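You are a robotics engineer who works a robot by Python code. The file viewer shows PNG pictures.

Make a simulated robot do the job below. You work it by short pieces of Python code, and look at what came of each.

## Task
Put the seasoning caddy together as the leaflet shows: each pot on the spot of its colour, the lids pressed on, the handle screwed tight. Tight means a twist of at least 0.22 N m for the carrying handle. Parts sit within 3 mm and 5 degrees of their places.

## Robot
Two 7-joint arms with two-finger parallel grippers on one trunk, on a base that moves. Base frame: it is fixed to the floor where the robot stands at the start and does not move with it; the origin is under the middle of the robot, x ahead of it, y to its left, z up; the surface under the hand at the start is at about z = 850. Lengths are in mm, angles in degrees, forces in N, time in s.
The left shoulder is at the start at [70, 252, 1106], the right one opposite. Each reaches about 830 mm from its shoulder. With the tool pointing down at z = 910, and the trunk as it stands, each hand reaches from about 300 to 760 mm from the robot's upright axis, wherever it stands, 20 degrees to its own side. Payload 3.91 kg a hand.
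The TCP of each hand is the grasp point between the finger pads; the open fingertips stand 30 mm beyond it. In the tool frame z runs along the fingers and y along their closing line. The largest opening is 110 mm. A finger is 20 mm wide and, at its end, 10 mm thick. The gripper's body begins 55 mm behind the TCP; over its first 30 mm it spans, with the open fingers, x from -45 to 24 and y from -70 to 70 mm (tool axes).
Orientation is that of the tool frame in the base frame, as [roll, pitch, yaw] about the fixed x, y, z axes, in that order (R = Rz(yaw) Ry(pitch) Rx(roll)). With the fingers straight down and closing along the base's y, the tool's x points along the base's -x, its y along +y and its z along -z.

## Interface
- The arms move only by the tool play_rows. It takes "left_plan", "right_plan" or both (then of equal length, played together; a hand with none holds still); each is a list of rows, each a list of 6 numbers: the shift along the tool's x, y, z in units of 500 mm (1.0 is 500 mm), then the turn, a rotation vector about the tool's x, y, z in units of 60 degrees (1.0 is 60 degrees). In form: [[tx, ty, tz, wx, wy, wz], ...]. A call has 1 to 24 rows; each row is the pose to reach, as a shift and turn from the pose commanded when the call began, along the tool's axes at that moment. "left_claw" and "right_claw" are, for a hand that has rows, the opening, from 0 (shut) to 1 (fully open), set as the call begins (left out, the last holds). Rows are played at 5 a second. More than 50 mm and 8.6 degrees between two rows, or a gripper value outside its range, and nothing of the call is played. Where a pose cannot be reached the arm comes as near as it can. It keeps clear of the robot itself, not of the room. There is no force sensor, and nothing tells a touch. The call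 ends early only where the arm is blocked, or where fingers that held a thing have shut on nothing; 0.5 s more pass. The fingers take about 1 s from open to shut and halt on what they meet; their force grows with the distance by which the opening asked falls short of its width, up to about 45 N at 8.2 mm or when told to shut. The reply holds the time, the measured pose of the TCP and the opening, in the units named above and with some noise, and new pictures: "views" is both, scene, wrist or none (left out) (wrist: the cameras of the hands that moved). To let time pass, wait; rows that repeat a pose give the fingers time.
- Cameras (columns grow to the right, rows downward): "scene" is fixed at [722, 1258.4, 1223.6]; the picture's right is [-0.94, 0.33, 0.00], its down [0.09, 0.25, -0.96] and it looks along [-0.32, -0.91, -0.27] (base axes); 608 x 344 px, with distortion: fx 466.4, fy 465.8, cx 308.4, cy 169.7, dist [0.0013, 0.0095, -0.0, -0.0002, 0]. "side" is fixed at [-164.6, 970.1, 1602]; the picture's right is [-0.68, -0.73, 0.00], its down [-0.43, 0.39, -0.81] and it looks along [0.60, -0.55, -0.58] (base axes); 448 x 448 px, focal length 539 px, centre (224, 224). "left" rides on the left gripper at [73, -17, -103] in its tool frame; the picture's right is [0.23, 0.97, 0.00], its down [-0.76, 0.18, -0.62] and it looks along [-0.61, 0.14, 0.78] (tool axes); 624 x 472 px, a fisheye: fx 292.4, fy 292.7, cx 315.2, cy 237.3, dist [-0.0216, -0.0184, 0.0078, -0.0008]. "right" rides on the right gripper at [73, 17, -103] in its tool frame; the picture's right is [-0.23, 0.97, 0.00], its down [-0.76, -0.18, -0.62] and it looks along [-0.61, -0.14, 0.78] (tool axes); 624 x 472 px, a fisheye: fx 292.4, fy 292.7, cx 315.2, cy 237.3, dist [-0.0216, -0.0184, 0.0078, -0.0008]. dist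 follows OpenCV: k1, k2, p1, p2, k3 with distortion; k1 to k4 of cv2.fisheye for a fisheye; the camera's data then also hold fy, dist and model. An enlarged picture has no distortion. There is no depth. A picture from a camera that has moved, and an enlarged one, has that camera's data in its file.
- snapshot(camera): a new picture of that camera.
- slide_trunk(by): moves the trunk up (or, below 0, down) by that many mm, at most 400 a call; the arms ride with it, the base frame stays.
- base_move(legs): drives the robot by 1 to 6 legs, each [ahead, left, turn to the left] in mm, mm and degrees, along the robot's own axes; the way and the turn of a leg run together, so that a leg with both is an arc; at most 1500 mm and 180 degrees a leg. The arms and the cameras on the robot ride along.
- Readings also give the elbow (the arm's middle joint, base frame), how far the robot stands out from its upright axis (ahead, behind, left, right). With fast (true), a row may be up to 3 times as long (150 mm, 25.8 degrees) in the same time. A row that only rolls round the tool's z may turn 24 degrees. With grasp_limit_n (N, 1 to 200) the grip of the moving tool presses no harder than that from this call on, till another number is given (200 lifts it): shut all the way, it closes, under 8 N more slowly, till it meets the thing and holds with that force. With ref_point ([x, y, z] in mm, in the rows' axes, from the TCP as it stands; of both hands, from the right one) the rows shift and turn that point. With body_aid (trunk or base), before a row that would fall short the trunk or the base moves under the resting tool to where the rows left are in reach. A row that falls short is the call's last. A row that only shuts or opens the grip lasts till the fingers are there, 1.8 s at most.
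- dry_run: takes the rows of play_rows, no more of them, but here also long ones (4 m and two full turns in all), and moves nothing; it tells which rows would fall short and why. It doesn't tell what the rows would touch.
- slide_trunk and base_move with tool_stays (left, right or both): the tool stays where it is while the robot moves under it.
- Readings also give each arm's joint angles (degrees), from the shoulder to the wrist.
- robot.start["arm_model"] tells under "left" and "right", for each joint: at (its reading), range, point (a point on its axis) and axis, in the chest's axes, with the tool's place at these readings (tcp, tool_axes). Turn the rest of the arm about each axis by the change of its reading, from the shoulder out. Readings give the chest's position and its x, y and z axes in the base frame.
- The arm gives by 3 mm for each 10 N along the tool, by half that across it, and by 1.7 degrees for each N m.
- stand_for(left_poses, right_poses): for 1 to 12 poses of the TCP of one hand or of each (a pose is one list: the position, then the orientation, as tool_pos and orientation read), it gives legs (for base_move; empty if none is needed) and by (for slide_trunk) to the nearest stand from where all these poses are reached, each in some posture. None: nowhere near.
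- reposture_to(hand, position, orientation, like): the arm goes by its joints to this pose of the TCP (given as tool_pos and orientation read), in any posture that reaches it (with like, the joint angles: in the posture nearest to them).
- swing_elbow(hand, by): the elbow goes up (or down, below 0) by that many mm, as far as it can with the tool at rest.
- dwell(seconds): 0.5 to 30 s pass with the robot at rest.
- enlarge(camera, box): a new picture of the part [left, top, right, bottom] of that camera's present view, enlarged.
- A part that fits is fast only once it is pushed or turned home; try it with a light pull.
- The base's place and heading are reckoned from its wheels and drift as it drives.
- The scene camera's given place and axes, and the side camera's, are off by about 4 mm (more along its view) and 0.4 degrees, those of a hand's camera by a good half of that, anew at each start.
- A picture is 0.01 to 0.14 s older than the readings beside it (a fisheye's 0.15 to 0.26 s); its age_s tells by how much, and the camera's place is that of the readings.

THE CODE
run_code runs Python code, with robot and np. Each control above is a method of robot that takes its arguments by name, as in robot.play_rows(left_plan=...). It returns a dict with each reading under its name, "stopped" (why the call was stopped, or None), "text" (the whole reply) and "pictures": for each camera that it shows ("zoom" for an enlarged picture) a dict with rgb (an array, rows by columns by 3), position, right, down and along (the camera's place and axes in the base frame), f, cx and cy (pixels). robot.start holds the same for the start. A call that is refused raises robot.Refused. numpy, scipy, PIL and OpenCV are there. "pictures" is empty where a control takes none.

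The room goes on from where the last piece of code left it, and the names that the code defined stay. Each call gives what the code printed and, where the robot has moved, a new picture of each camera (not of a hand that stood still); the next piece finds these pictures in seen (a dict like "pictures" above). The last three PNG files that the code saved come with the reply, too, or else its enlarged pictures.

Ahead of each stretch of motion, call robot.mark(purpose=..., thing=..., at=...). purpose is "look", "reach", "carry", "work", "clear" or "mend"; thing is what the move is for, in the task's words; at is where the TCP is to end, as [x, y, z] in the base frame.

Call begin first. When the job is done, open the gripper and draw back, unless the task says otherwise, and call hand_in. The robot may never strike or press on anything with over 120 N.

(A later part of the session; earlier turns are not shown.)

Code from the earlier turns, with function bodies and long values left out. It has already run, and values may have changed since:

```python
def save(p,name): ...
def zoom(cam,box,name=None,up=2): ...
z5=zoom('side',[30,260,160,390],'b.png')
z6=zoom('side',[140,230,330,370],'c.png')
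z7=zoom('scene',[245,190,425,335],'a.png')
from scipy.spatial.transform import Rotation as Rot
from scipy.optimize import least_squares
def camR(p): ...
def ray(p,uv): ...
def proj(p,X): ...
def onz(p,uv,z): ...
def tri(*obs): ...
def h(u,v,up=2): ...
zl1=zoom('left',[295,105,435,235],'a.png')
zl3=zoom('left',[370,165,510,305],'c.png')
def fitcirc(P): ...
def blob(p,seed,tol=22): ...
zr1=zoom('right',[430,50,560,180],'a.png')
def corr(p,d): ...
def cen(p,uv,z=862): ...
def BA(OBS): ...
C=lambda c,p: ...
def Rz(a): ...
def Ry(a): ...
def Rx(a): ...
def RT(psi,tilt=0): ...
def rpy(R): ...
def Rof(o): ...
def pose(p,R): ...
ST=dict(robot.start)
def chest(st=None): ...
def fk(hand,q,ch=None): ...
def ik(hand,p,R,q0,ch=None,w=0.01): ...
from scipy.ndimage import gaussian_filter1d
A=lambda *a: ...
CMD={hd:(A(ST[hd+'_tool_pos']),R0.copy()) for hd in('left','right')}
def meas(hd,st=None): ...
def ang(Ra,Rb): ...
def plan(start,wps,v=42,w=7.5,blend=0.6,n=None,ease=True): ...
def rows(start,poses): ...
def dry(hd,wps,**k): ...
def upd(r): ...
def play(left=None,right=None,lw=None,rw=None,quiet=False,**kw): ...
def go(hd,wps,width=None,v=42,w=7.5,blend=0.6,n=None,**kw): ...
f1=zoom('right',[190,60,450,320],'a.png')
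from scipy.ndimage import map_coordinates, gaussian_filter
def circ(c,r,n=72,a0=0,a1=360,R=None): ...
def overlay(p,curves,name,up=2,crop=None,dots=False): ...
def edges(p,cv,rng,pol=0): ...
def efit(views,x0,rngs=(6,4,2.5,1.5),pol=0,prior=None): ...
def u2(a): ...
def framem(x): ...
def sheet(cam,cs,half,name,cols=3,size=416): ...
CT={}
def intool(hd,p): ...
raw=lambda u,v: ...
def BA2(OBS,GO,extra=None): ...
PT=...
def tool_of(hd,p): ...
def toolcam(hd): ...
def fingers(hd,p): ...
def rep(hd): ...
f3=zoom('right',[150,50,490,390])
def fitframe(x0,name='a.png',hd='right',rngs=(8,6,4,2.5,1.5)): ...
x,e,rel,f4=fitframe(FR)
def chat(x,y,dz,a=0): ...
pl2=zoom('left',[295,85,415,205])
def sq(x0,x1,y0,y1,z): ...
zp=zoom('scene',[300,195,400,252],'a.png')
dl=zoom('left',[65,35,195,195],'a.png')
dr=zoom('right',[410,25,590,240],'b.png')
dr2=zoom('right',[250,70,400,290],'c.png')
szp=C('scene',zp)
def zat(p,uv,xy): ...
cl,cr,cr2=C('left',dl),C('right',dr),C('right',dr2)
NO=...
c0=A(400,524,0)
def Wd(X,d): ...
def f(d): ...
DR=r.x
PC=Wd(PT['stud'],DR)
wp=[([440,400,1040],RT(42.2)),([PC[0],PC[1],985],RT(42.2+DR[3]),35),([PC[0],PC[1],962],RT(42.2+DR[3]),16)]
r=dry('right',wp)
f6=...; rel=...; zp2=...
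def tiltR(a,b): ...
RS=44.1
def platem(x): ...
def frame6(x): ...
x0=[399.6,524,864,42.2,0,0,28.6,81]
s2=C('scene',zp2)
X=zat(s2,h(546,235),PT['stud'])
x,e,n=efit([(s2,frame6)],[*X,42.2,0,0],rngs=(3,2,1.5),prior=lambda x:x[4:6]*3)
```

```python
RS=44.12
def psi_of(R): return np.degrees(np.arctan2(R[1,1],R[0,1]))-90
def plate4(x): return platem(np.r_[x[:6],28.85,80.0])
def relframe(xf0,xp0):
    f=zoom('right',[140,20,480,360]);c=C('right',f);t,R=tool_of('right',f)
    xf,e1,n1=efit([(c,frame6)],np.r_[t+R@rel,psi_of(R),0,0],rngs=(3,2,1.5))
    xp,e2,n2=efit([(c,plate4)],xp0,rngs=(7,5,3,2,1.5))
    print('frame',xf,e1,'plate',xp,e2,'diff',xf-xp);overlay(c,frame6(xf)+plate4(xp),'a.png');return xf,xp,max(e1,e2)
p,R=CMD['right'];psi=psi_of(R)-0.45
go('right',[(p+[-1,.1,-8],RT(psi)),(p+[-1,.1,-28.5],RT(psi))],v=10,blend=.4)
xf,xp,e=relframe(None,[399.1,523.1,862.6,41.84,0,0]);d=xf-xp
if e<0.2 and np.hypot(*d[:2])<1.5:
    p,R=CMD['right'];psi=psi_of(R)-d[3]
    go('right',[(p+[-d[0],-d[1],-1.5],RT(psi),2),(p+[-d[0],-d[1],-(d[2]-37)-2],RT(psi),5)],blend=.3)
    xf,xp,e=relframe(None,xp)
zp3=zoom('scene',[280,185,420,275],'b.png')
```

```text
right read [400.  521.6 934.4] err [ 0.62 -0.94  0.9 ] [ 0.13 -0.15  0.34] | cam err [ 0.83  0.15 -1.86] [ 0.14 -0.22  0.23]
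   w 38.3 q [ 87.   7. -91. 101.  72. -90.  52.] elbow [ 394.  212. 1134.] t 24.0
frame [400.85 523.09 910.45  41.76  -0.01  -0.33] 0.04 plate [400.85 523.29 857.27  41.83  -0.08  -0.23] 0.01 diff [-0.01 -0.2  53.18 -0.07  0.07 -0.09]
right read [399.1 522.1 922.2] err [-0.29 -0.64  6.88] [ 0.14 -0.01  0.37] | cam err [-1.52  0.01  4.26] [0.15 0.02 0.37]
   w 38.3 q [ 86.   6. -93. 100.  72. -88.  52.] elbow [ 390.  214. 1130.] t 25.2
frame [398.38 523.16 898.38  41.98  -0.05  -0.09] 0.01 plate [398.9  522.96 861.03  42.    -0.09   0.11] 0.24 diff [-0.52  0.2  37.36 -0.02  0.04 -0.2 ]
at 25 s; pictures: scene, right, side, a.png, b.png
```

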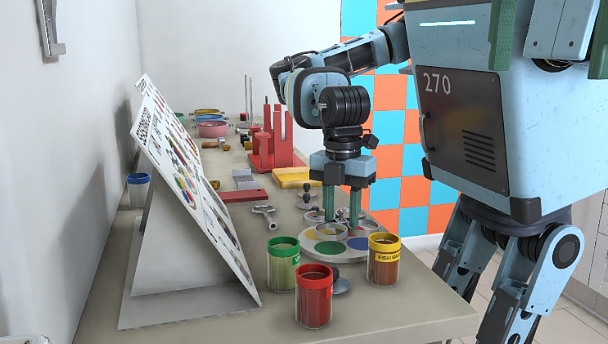

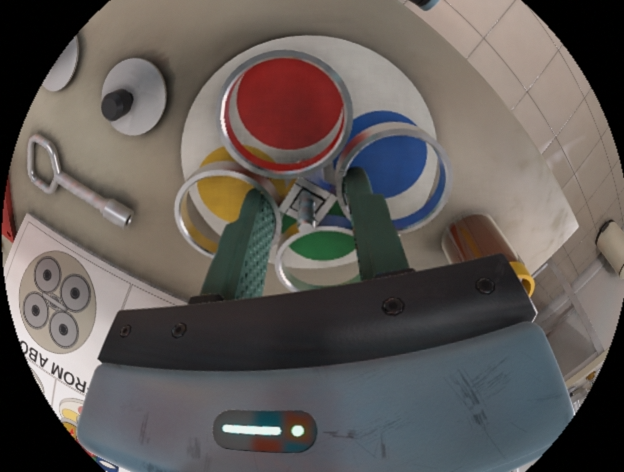

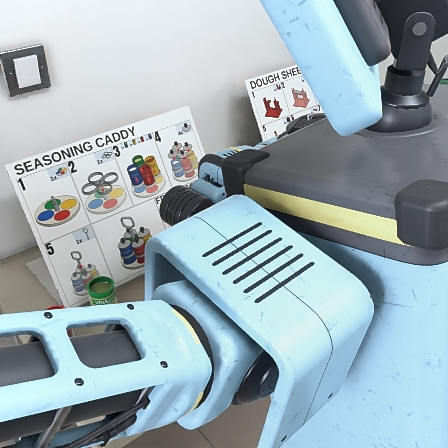

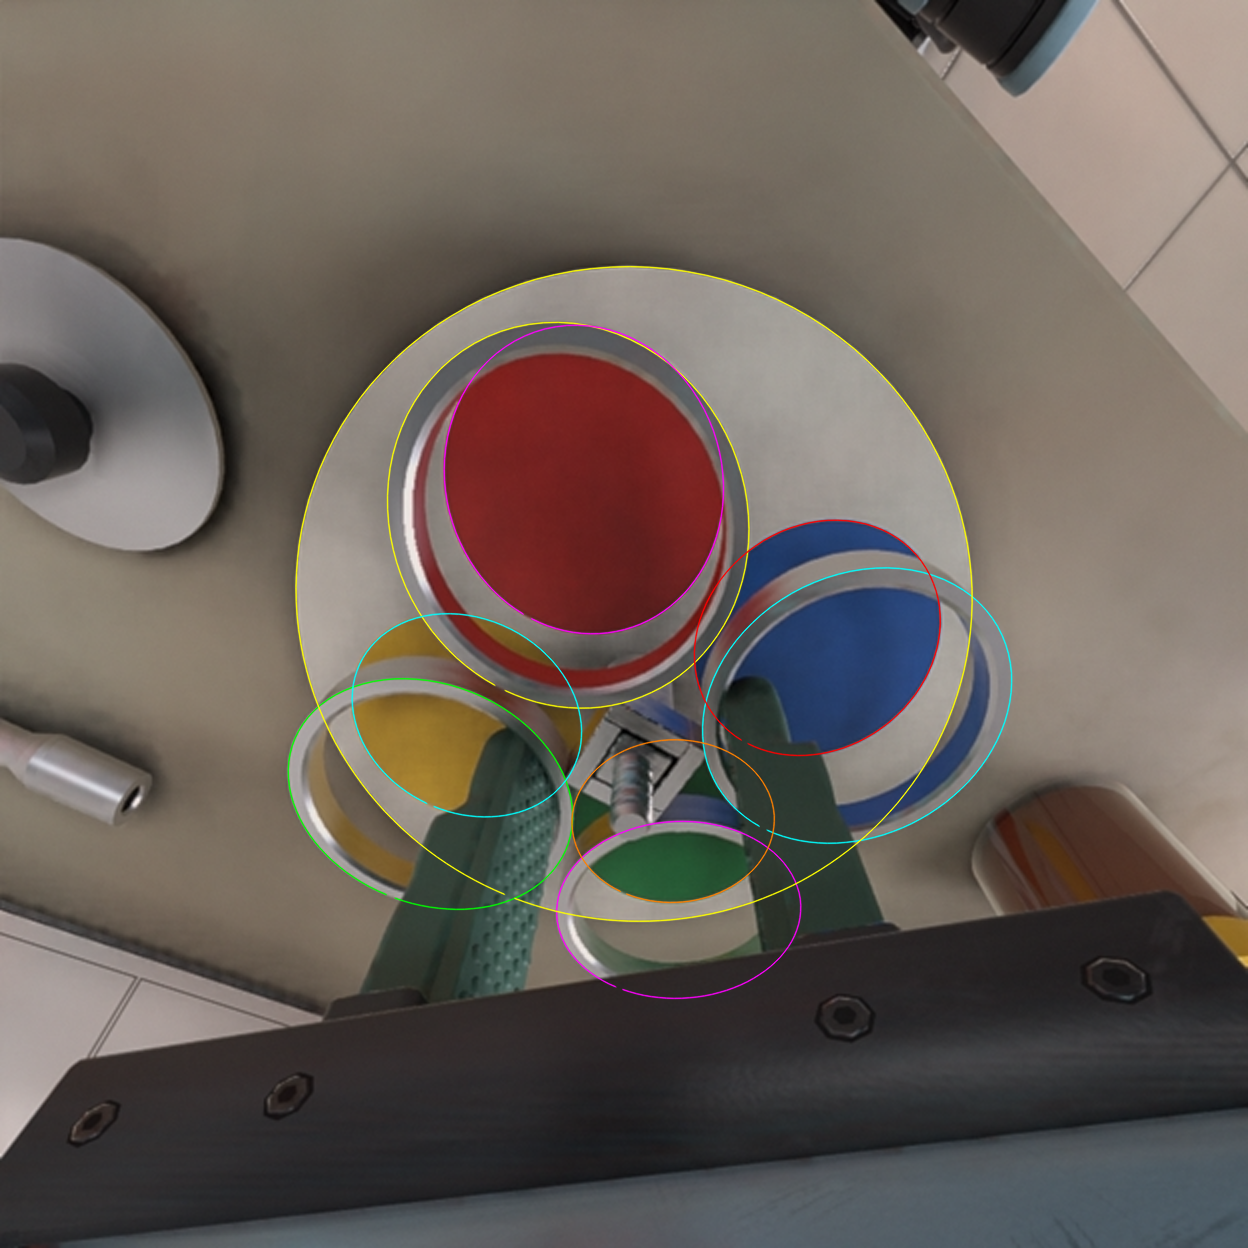

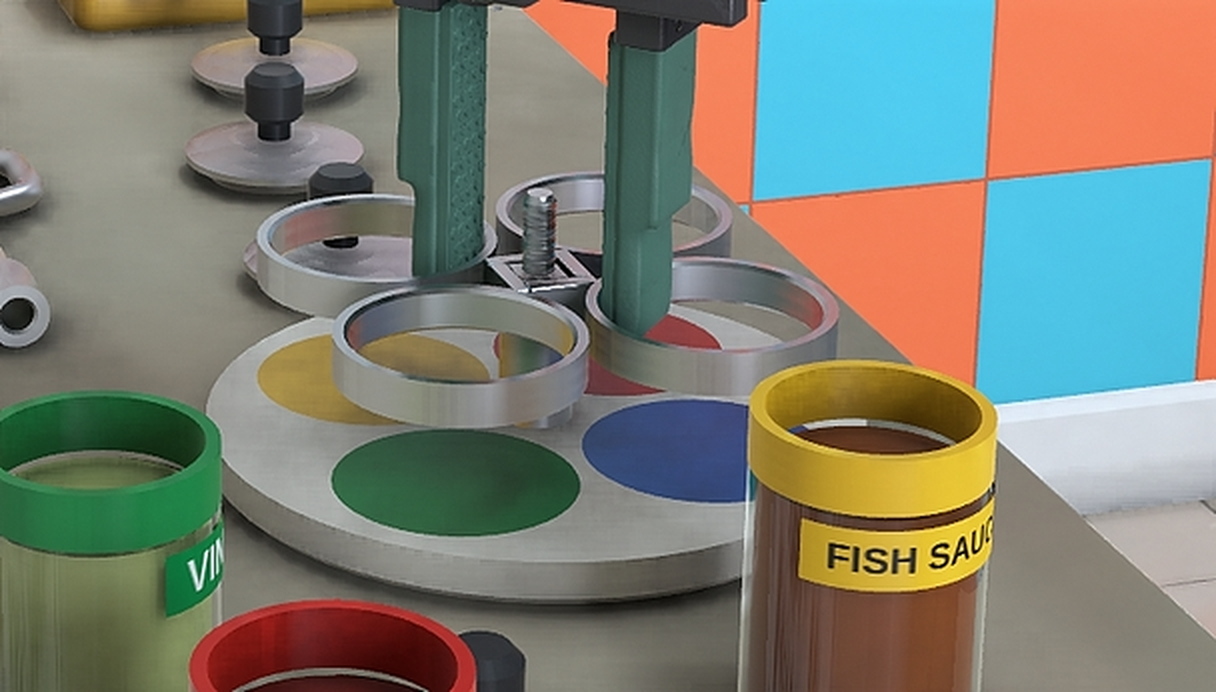

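```python
CMD['right']=(CMD['right'][0]+[0,0,.3],Rot.from_rotvec(np.radians([.12,-.1,.32])).as_matrix()@CMD['right'][1])
def go(hd,wps,width=None,v=42,w=7.5,blend=0.6,n=None,settle=True,**kw):
    ps=plan(CMD[hd],wps,v=v,w=w,blend=blend,n=n)
    if settle: ps=ps+[ps[-1]]
    return play(**{hd:ps,hd[0]+'w':width},**kw)
def atcmd(hd,f,pose=None):
    p,R=pose or CMD[hd];q=dict(f);q['position']=p+R@CT[hd][0];q['right'],q['down'],q['along']=(R@CT[hd][1]).T;return C(hd,q)
def pic(hd,box=[140,20,480,360]): return atcmd(hd,zoom(hd,box))
PC=A(399.6,522.8,862);PYAW=41.9
SPOT={c:PC+RS*u2(PYAW+a) for c,a in dict(green=0,blue=90,red=180,yellow=270).items()}
robot.mark(purpose="clear",thing="ring frame",at=[399.4,522.7,985])
p,R=CMD['right']
play(right=[(p+[0,0,3],R),(p+[0,0,4.5],R)],rw=72,grasp_limit_n=200,quiet=True)
go('right',[(p+[0,0,55],R)],v=30,blend=.4,settle=False,quiet=True)
robot.mark(purpose="reach",thing="blue pot",at=[741,169,925])
Rb=RT(0,28);pre=A(741,169,925)-62*Rb[:,2]
wp=[([440,430,1020],RT(32,6)),([570,190,1030],RT(4,24)),([650,169,1015],Rb),(pre,Rb,28)]
r=dry('right',wp)
if 'every row' in r['text']: go('right',wp,width=76)
b1=pic('right',[190,70,450,330]);overlay(b1,[circ([748,169,922],25)]+fingers('right',atcmd('right',b1)),'a.png')
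zb1=zoom('scene',[90,110,230,220],'b.png')
```

```text
15 every row is in reach
right read [708.3 166.2 979.7] err [-3.59 -2.8  -0.04] [-0.18  0.   -0.09] | cam err [-1.98 -2.05 -1.66] [-0.    0.14 -0.18]
   w 76.3 q [ 89.  39. -80.  71.  63. -64.  35.] elbow [ 341.   37. 1171.] t 30.4
at 30 s; pictures: scene, right, side, a.png, b.png
```

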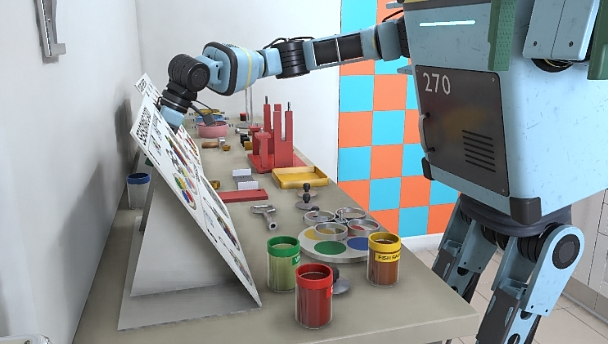

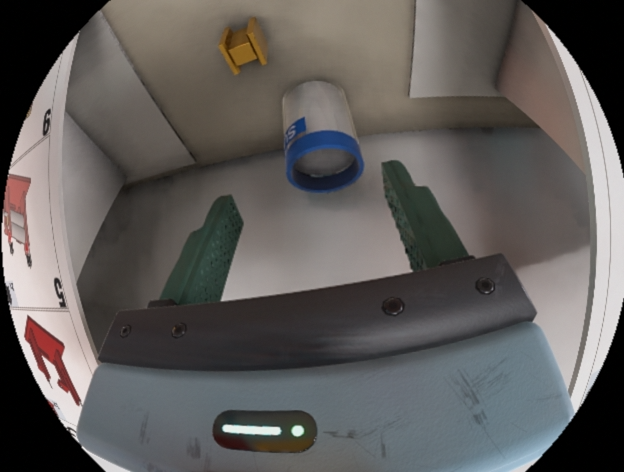

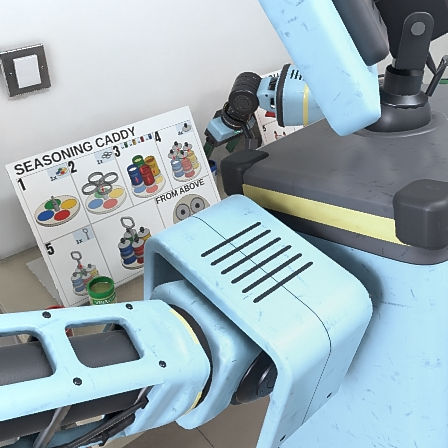

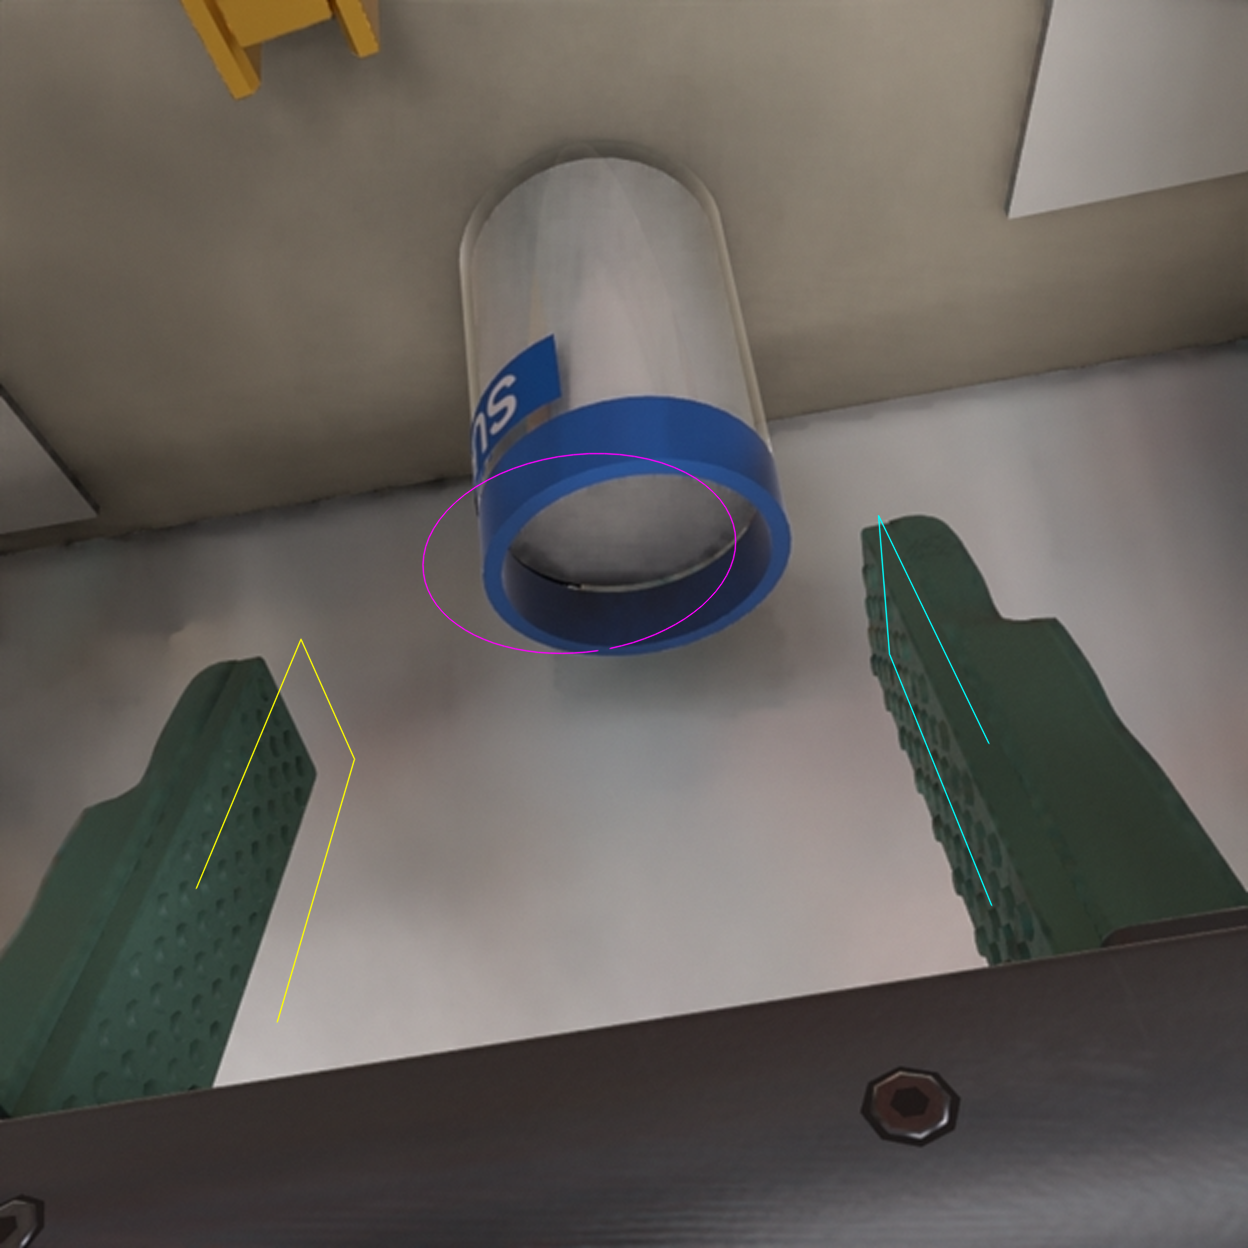

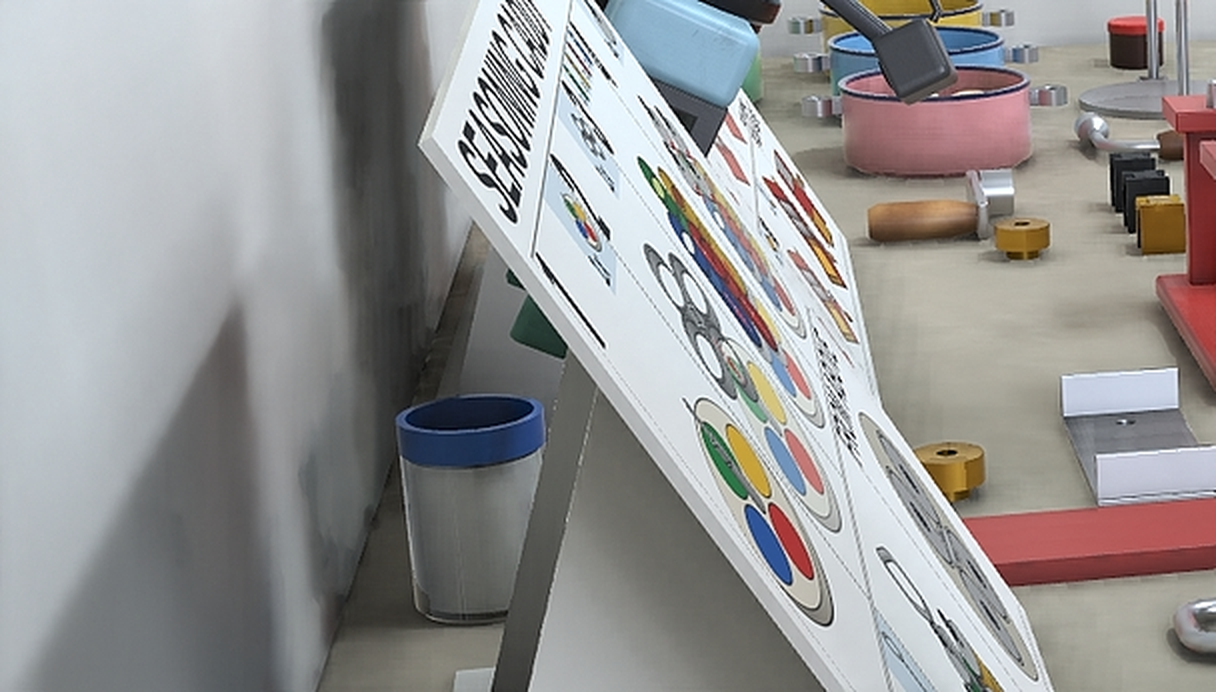

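```python
Rc=Rot.from_rotvec(np.radians([.12,-.1,.32])).as_matrix();p0=A(399.4,522.7,915.6)
CMD['right']=(p0+Rc.T@(CMD['right'][0]-p0),Rc.T@CMD['right'][1]);rep('right')
def atcmd(hd,f):
    p=CMD[hd][0];R=Rot.from_matrix([tool_of(hd,f)[1],meas(hd)[1]]).mean().as_matrix()
    q=dict(f);q['position']=p+R@CT[hd][0];q['right'],q['down'],q['along']=(R@CT[hd][1]).T;q=C(hd,q);q['tool']=(p.copy(),R);q['w']=ST[hd+'_width'];return q
def pic(hd,box=[140,20,480,360]): return atcmd(hd,zoom(hd,box))
def fing(p):
    t,R=p['tool'];w=p['w']/2
    return [t+A([[10,s*w,-20],[10,s*w,30],[-10,s*w,30],[-10,s*w,-20]])@R.T for s in(1,-1)]
def rimm(x): return [circ(x[:3],x[3]),circ(x[:3],x[4])]
for c,p,n in[('left',zl3,'ytop'),('side',z5,'ytop'),('scene',z7,'ytop'),('scene',z7,'gtop'),('scene',z7,'rtop'),('left',dl,'ytop')]:
    print(c,n,efit([(C(c,p),rimm)],np.r_[PT[n],25,21.7],prior=lambda x:A([(x[2]-922.3)*20])))
b1=pic('right',[190,70,450,330])
X=onz(b1,h(637,556),922)
x,e,n=efit([(b1,rimm)],np.r_[X,25,21.7],rngs=(5,4,3,2,1.5),prior=lambda x:A([(x[2]-922)*20]));print(x,e,n)
overlay(b1,rimm(x)+[circ(x[:3]-[0,0,72],x[3]),circ(x[:3]-[0,0,14],x[3])]+fing(b1),'a.png')
raw_=atcmd('right',seen['right'])
def ony(p,uv,n,d):
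    v=ray(p,uv)[0];o=A(p['position']);return o+v*(d-o@n)/(v@n)
nl=A(1,0,-0.555)
print('leaflet1 edge',[ony(raw_,uv,nl,573-0.555*850) for uv in[(575,90),(597,200),(592,290)]])
print('leaflet2 edge',[ony(raw_,uv,nl,594-0.555*850) for uv in[(63,110),(65,250),(80,330)]])
print('wall',onz(b1,h(1000,380),850),onz(b1,h(300,505),850))
```

```text
right read [708.3 166.2 979.7] err [-1.72 -1.19 -0.24] [-0.06 -0.1   0.23] | cam err [-0.11 -0.45 -1.86] [0.12 0.04 0.14]
   w 76.3 q [ 89.  39. -80.  71.  63. -64.  35.] elbow [ 341.   37. 1171.] t 30.4
left ytop (array([387.25, 665.96, 922.3 ,  24.92,  21.81]), 0.02, 145)
side ytop (array([387.8 , 664.72, 922.3 ,  24.89,  21.75]), 0.01, 145)
scene ytop (array([386.54, 661.61, 922.3 ,  23.23,  23.23]), 0.29, 145)
scene gtop (array([541.47, 626.68, 922.3 ,  23.31,  23.3 ]), 0.22, 145)
scene rtop (array([526.95, 729.53, 922.3 ,  21.83,  21.83]), 0.02, 145)
left ytop (array([388.01, 665.82, 922.3 ,  21.6 ,  21.6 ]), 0.01, 145)
[748.91 176.76 922.    26.14  23.59] 0.38 96
leaflet1 edge [array([645.53, 266.45, 980.68]), array([ 662.24,  264.81, 1010.8 ]), array([ 675.59,  261.07, 1034.85])]
leaflet2 edge [array([634.06,  58.26, 922.18]), array([669.58,  54.4 , 986.19]), array([ 689.34,   48.42, 1021.79])]
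wall [806.08 257.74 850.  ] [795.2   95.74 850.  ]
at 30 s; pictures: a.png
```

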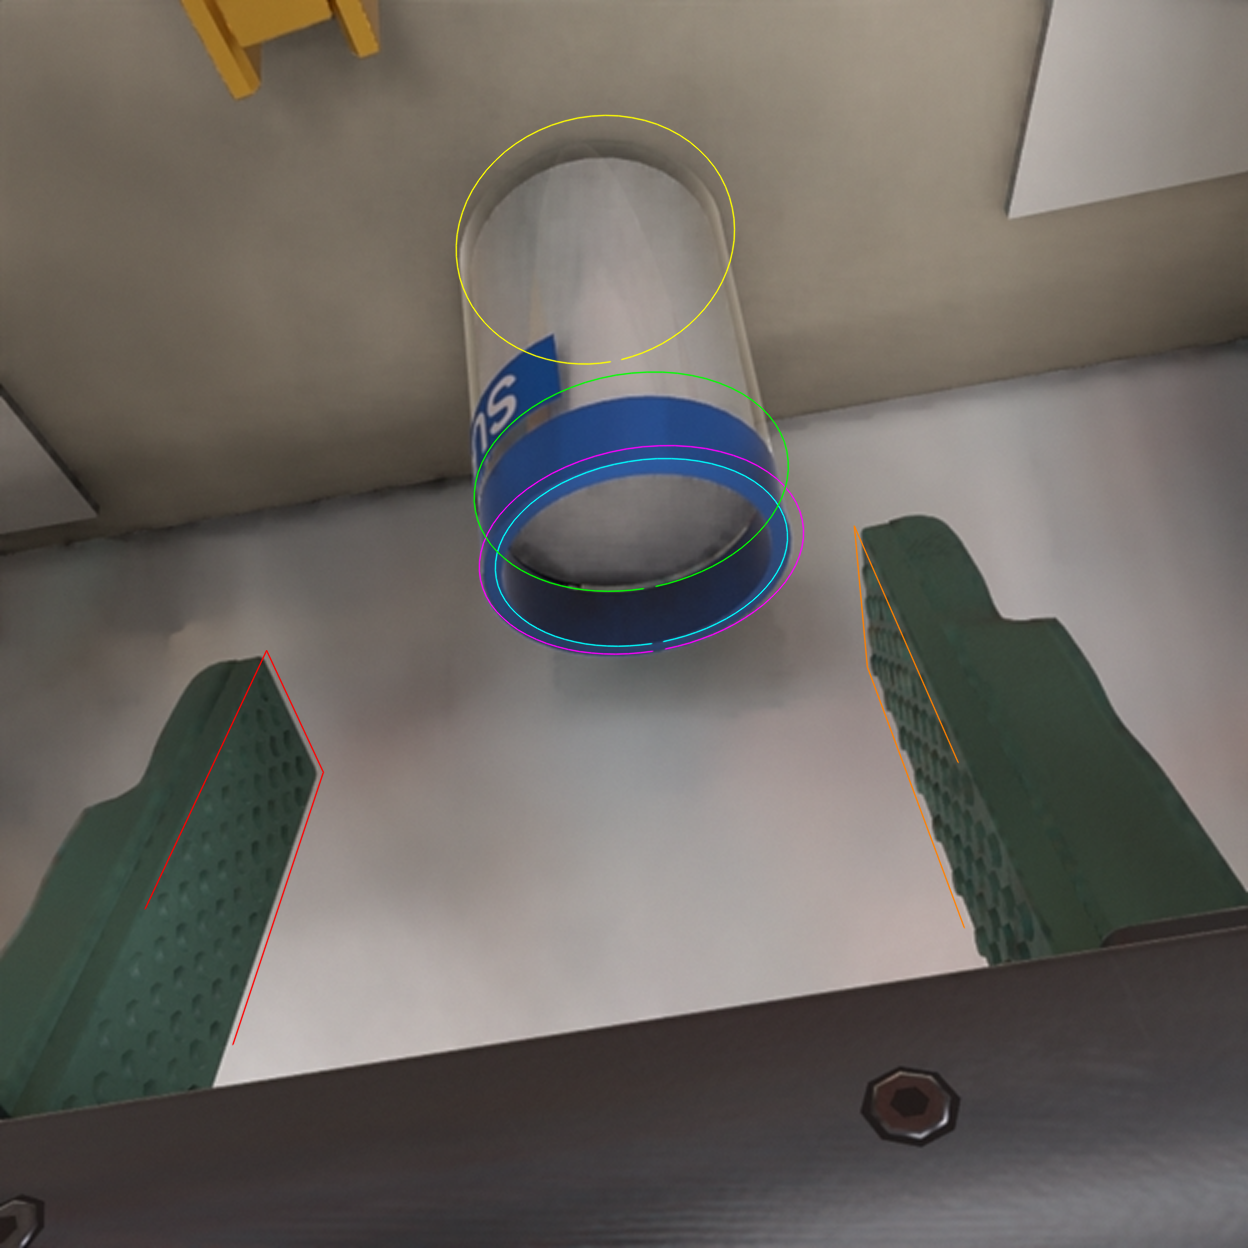

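```python
def gradimg(p,s=1.0):
    im=p['rgb'].astype(float)
    gx=gaussian_filter(im,(s,s,0),order=(0,1,0));gy=gaussian_filter(im,(s,s,0),order=(1,0,0));return gx,gy
def score(p,G,curves):
    tot=0;n=0;H,W=G[0].shape[:2]
    for cv in curves:
        uv=proj(p,cv);t=np.gradient(uv,axis=0);t/=np.linalg.norm(t,axis=1,keepdims=True)+1e-9
        i=np.clip(uv[:,1].round().astype(int),0,H-1);j=np.clip(uv[:,0].round().astype(int),0,W-1)
        g=np.linalg.norm(G[0][i,j]*t[:,1:2]-G[1][i,j]*t[:,0:1],axis=1);tot+=np.sqrt(np.minimum(g,25)).sum();n+=len(g)
    return tot/n
def rfit(p,model,x0,span=(5,5,4),step=0.7,prior=None,rngs=(2.5,2,1.5)):
    G=gradimg(p,1.3);x0=A(x0);v=x0[:3]-p['position'];v/=np.linalg.norm(v)
    a=np.cross(v,[0.01,0.02,1]);a/=np.linalg.norm(a);b=np.cross(v,a);best=(-1,None)
    for k in np.arange(-span[2],span[2]+.01,2):
        for i in np.arange(-span[0],span[0]+.01,step):
            for j in np.arange(-span[1],span[1]+.01,step):
                x=x0.copy();x[:3]+=a*i+b*j+v*k;s=score(p,G,model(x))
                if s>best[0]:best=(s,x)
    x,e,n=efit([(p,model)],best[1],rngs=rngs,prior=prior)
    return x,e,n,round(score(p,G,model(x)),2)
def rim3(x): return [circ(x[:3],24.9),circ(x[:3],21.8)]
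def potdraw(x): return rim3(x)+[circ(x[:3]-[0,0,72],24.9),circ(x[:3]-[0,0,14],24.9)]
x,e,n,s=rfit(b1,rim3,[751,176,922]);print(x,e,n,s);BP=x
overlay(b1,potdraw(x)+fing(b1),'a.png')
if e<0.15 and abs(x[2]-922)<4:
    g=A(x[0],x[1],x[2]-12.5)-17*Rb[:,2]
    robot.mark(purpose="reach",thing="blue pot",at=list(map(float,g)))
    wp=[(g-30*Rb[:,2],Rb),(g,Rb,16)]
    if 'every row' in dry('right',wp,v=22)['text']:
        go('right',wp,v=22,blend=.5)
        b2=pic('right');x,e,n,s=rfit(b2,rim3,BP);print(x,e,n,s,b2['tool'][1].T@(x-b2['tool'][0]));overlay(b2,potdraw(x)+fing(b2),'b.png')
```

```text
[749.14 175.9  922.83] 0.24 144 3.77
at 30 s; pictures: a.png
```

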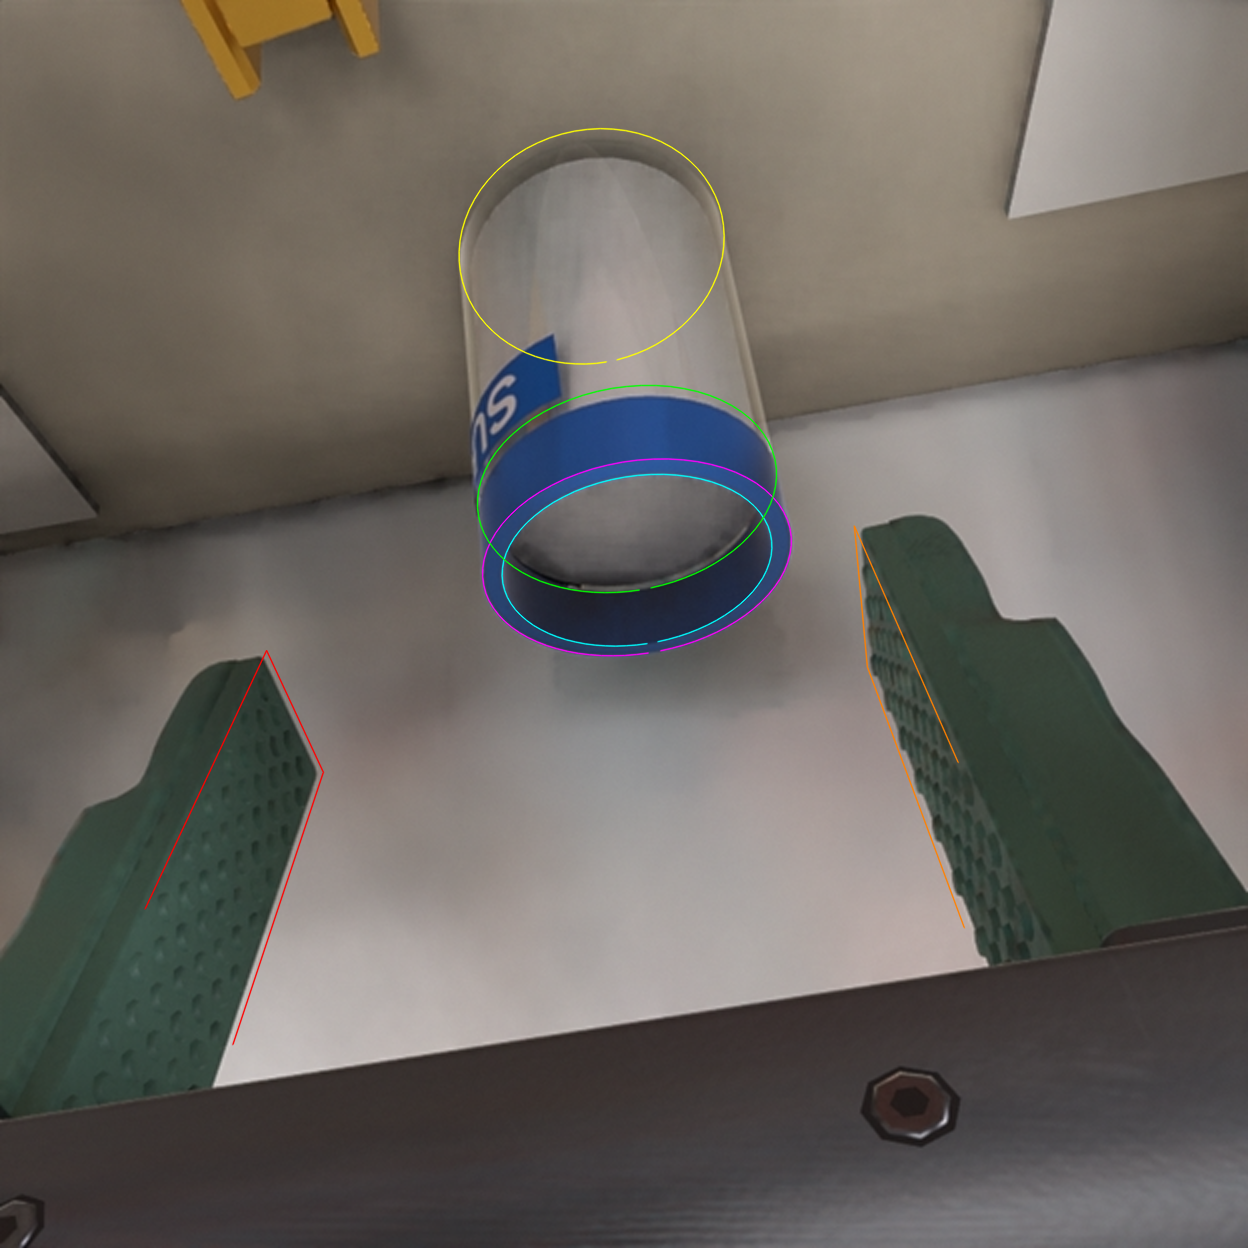

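```python
def edges(p,cv,rng,pol=0):
    uv=proj(p,cv);t=np.gradient(uv,axis=0);t/=np.linalg.norm(t,axis=1,keepdims=True)+1e-9;nr=np.c_[t[:,1],-t[:,0]]
    if ((uv-uv.mean(0))*nr).sum()<0: nr=-nr
    s=np.arange(-rng-2,rng+2.01,.25);S=uv[:,None]+s[None,:,None]*nr[:,None]
    if '_sm' not in p: p['_sm']=gaussian_filter(p['rgb'].astype(float),(0.6,0.6,0))
    im=p['_sm']
    V=np.stack([map_coordinates(im[...,k],[S[...,1],S[...,0]],order=1,mode='nearest') for k in range(3)],-1)
    G=gaussian_filter1d(V,2,axis=1,order=1)*4
    g=(np.linalg.norm(G,axis=2) if pol==0 else pol*G.sum(2)/1.7)[:,8:-8];s=s[8:-8]
    j=g.argmax(1);m=g.max(1);ok=(j>0)&(j<len(s)-1)&(m>4);jj=np.clip(j,1,len(s)-2);i=np.arange(len(j))
    a,b,c=g[i,jj-1],g[i,jj],g[i,jj+1];off=np.clip(0.5*(a-c)/(a-2*b+c-1e-9),-1,1)*.25
    return uv+(s[j]+off)[:,None]*nr,nr,ok
g=A(BP[0],BP[1],BP[2]-12.5)-17*Rb[:,2]
robot.mark(purpose="reach",thing="blue pot",at=list(map(float,g)))
wp=[(g-30*Rb[:,2],Rb),(g,Rb,16)]
if 'every row' in dry('right',wp,v=22)['text']:
    go('right',wp,v=22,blend=.5)
    b2=pic('right');x,e,n,s=rfit(b2,rim3,BP);print(x,e,n,s,b2['tool'][1].T@(x-b2['tool'][0]));overlay(b2,potdraw(x)+fing(b2),'a.png')
    if e<0.35 and np.linalg.norm(x-BP)<2.5:
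        play(right=[CMD['right']],rw=0,grasp_limit_n=25)
        b3=pic('right');x,e,n,s=rfit(b3,rim3,x);relb=b3['tool'][1].T@(x-b3['tool'][0]);print(x,e,n,s,relb);overlay(b3,potdraw(x)+fing(b3),'a.png')
```

```text
5 every row is in reach
right read [740.7 176.  924.8] err [-0.46  0.1  -0.54] [-0.18  0.1  -0.09] | cam err [-0.78  0.17 -0.13] [-0.05  0.13  0.01]
   w 76.3 q [ 86.  30. -79.  54.  63. -57.  28.] elbow [ 364.   79. 1140.] t 31.7
[750.44 175.26 919.32] 0.11 140 3.55 [-5.39 -0.62  9.67]
at 32 s; pictures: scene, right, side, a.png
```

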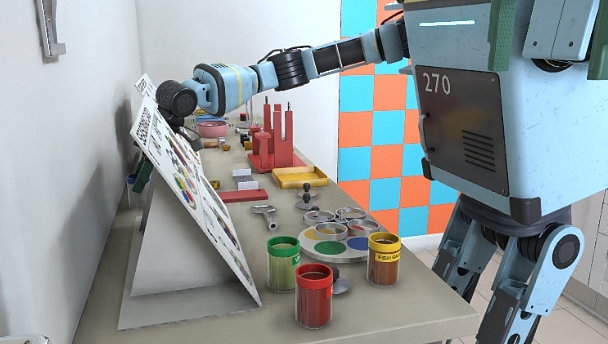

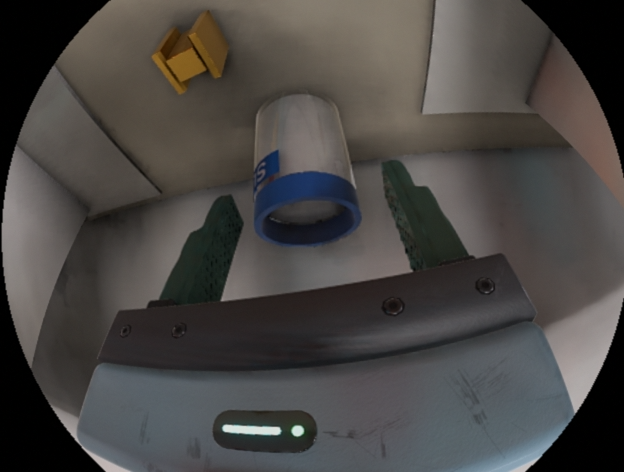

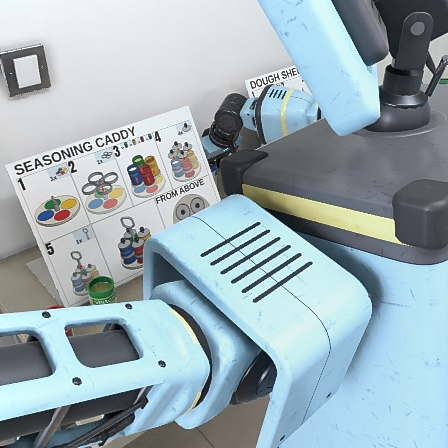

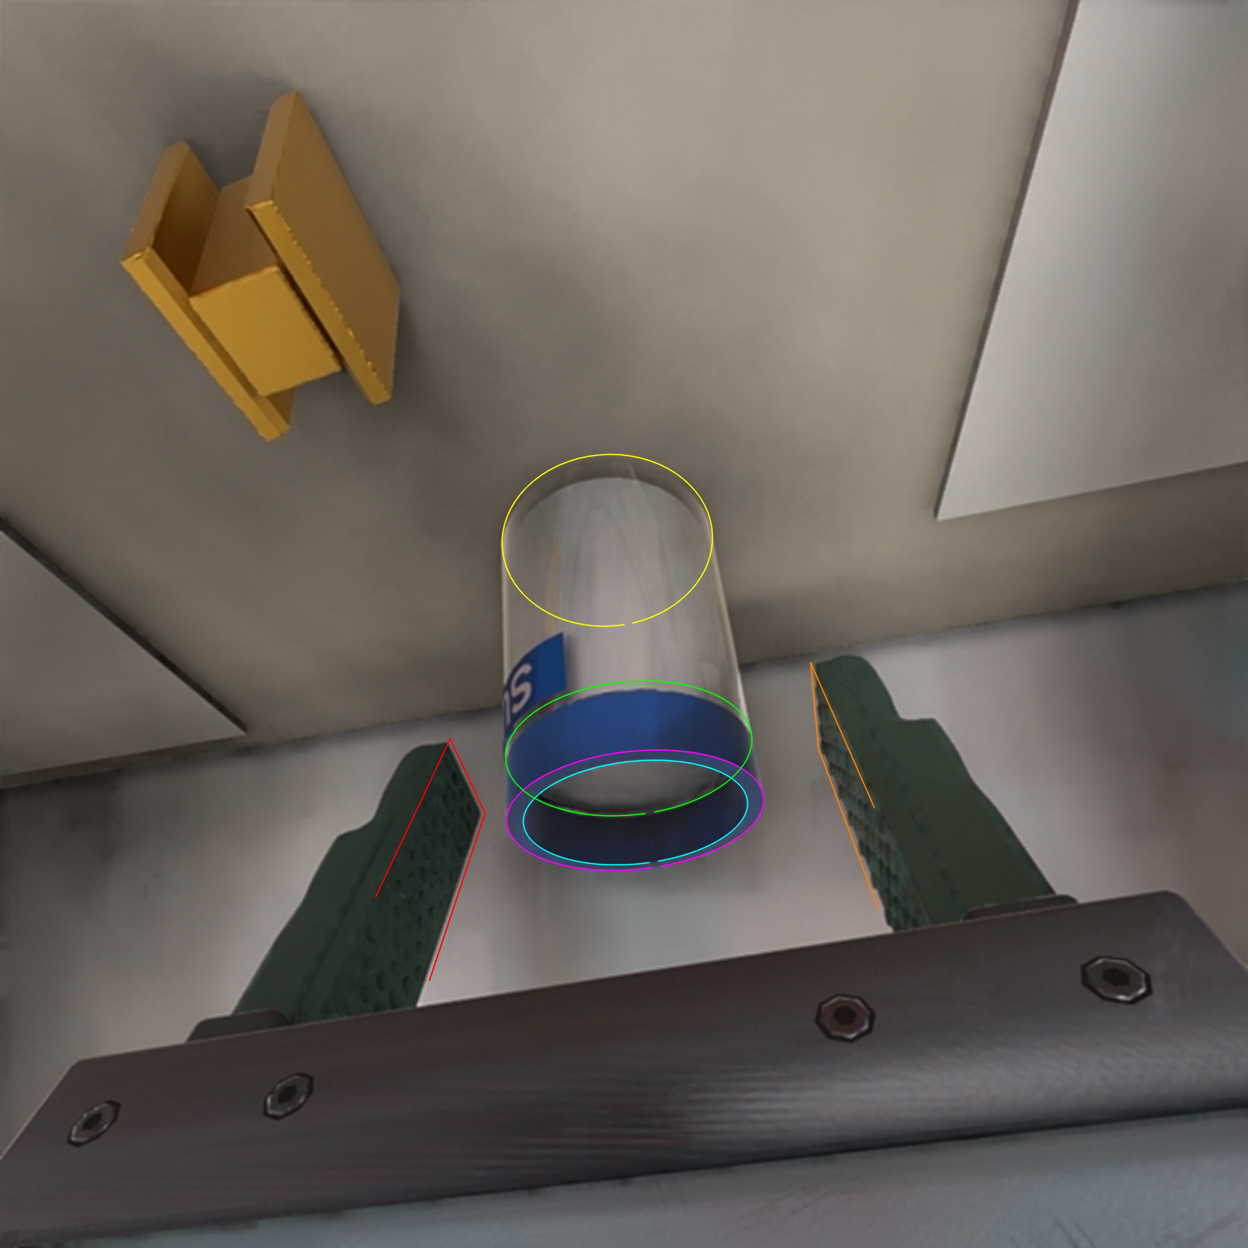

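```python
p,R=CMD['right']
play(right=[(p+[0,-.5,-1.5],R)],rw=0,grasp_limit_n=25)
b3=pic('right');x,e,n,s=rfit(b3,rim3,x);relb=b3['tool'][1].T@(x-b3['tool'][0]);print(x,e,n,s,relb);overlay(b3,potdraw(x)+fing(b3),'a.png')
zgrip=CMD['right'][0][2]
if 45<ST['right_width']<52:
    Rp=RT(80,28);off=Rp@relb
    tgt=A(SPOT['blue'][0]-off[0],SPOT['blue'][1]-off[1],zgrip+12);print(tgt)
    robot.mark(purpose="carry",thing="blue pot",at=list(map(float,tgt)))
    p,R=CMD['right']
    wp=[(p+[-8,-2,45],Rb,20),([560,178,1005],Rb,36),([470,300,1005],RT(30,28),38),(tgt+[8,-25,66],Rp,38),(tgt+[0,0,62],Rp,20),(tgt+[0,0,46],Rp,12)]
    if 'every row' in dry('right',wp)['text']:
        go('right',wp,blend=.7)
        b4=pic('right',[130,10,490,370]);t,R=b4['tool']
        xr,e,n,s=rfit(b4,rim3,t+R@relb,span=(2,2,2));print(xr,e,n,s,R.T@(xr-t))
        overlay(b4,potdraw(xr)+frame6(np.r_[PC+[0,0,37.3],PYAW,0,0]),'a.png')
        zs=zoom('scene',[280,150,420,275],'b.png')
```

```text
right read [740.3 175.3 924.5] err [-0.86 -0.1   0.66] [ 0.26 -0.   -0.06] | cam err [-0.04  0.31  0.3 ] [ 0.25 -0.03 -0.07]
   w 51.6 q [ 85.  30. -79.  54.  63. -56.  28.] elbow [ 360.   81. 1141.] t 32.9
[748.92 174.65 922.33] 0.09 132 3.48 [-6.15 -0.74  4.98]
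[368.06 548.12 935.84]
22 every row is in reach
right read [366.8 549.8 981.5] err [-1.26  1.68 -0.34] [ 0.07 -0.19 -0.19] | cam err [-0.42  0.87 -0.68] [ 0.03 -0.09 -0.16]
   w 49.3 q [ 87.  17. -90. 120.  62. -68.  24.] elbow [ 386.  152. 1138.] t 37.8
[369.42 555.8  980.22] 0.23 126 3.83 [-6.12  0.02  5.1 ]
at 38 s; pictures: scene, right, side, a.png, b.png
```

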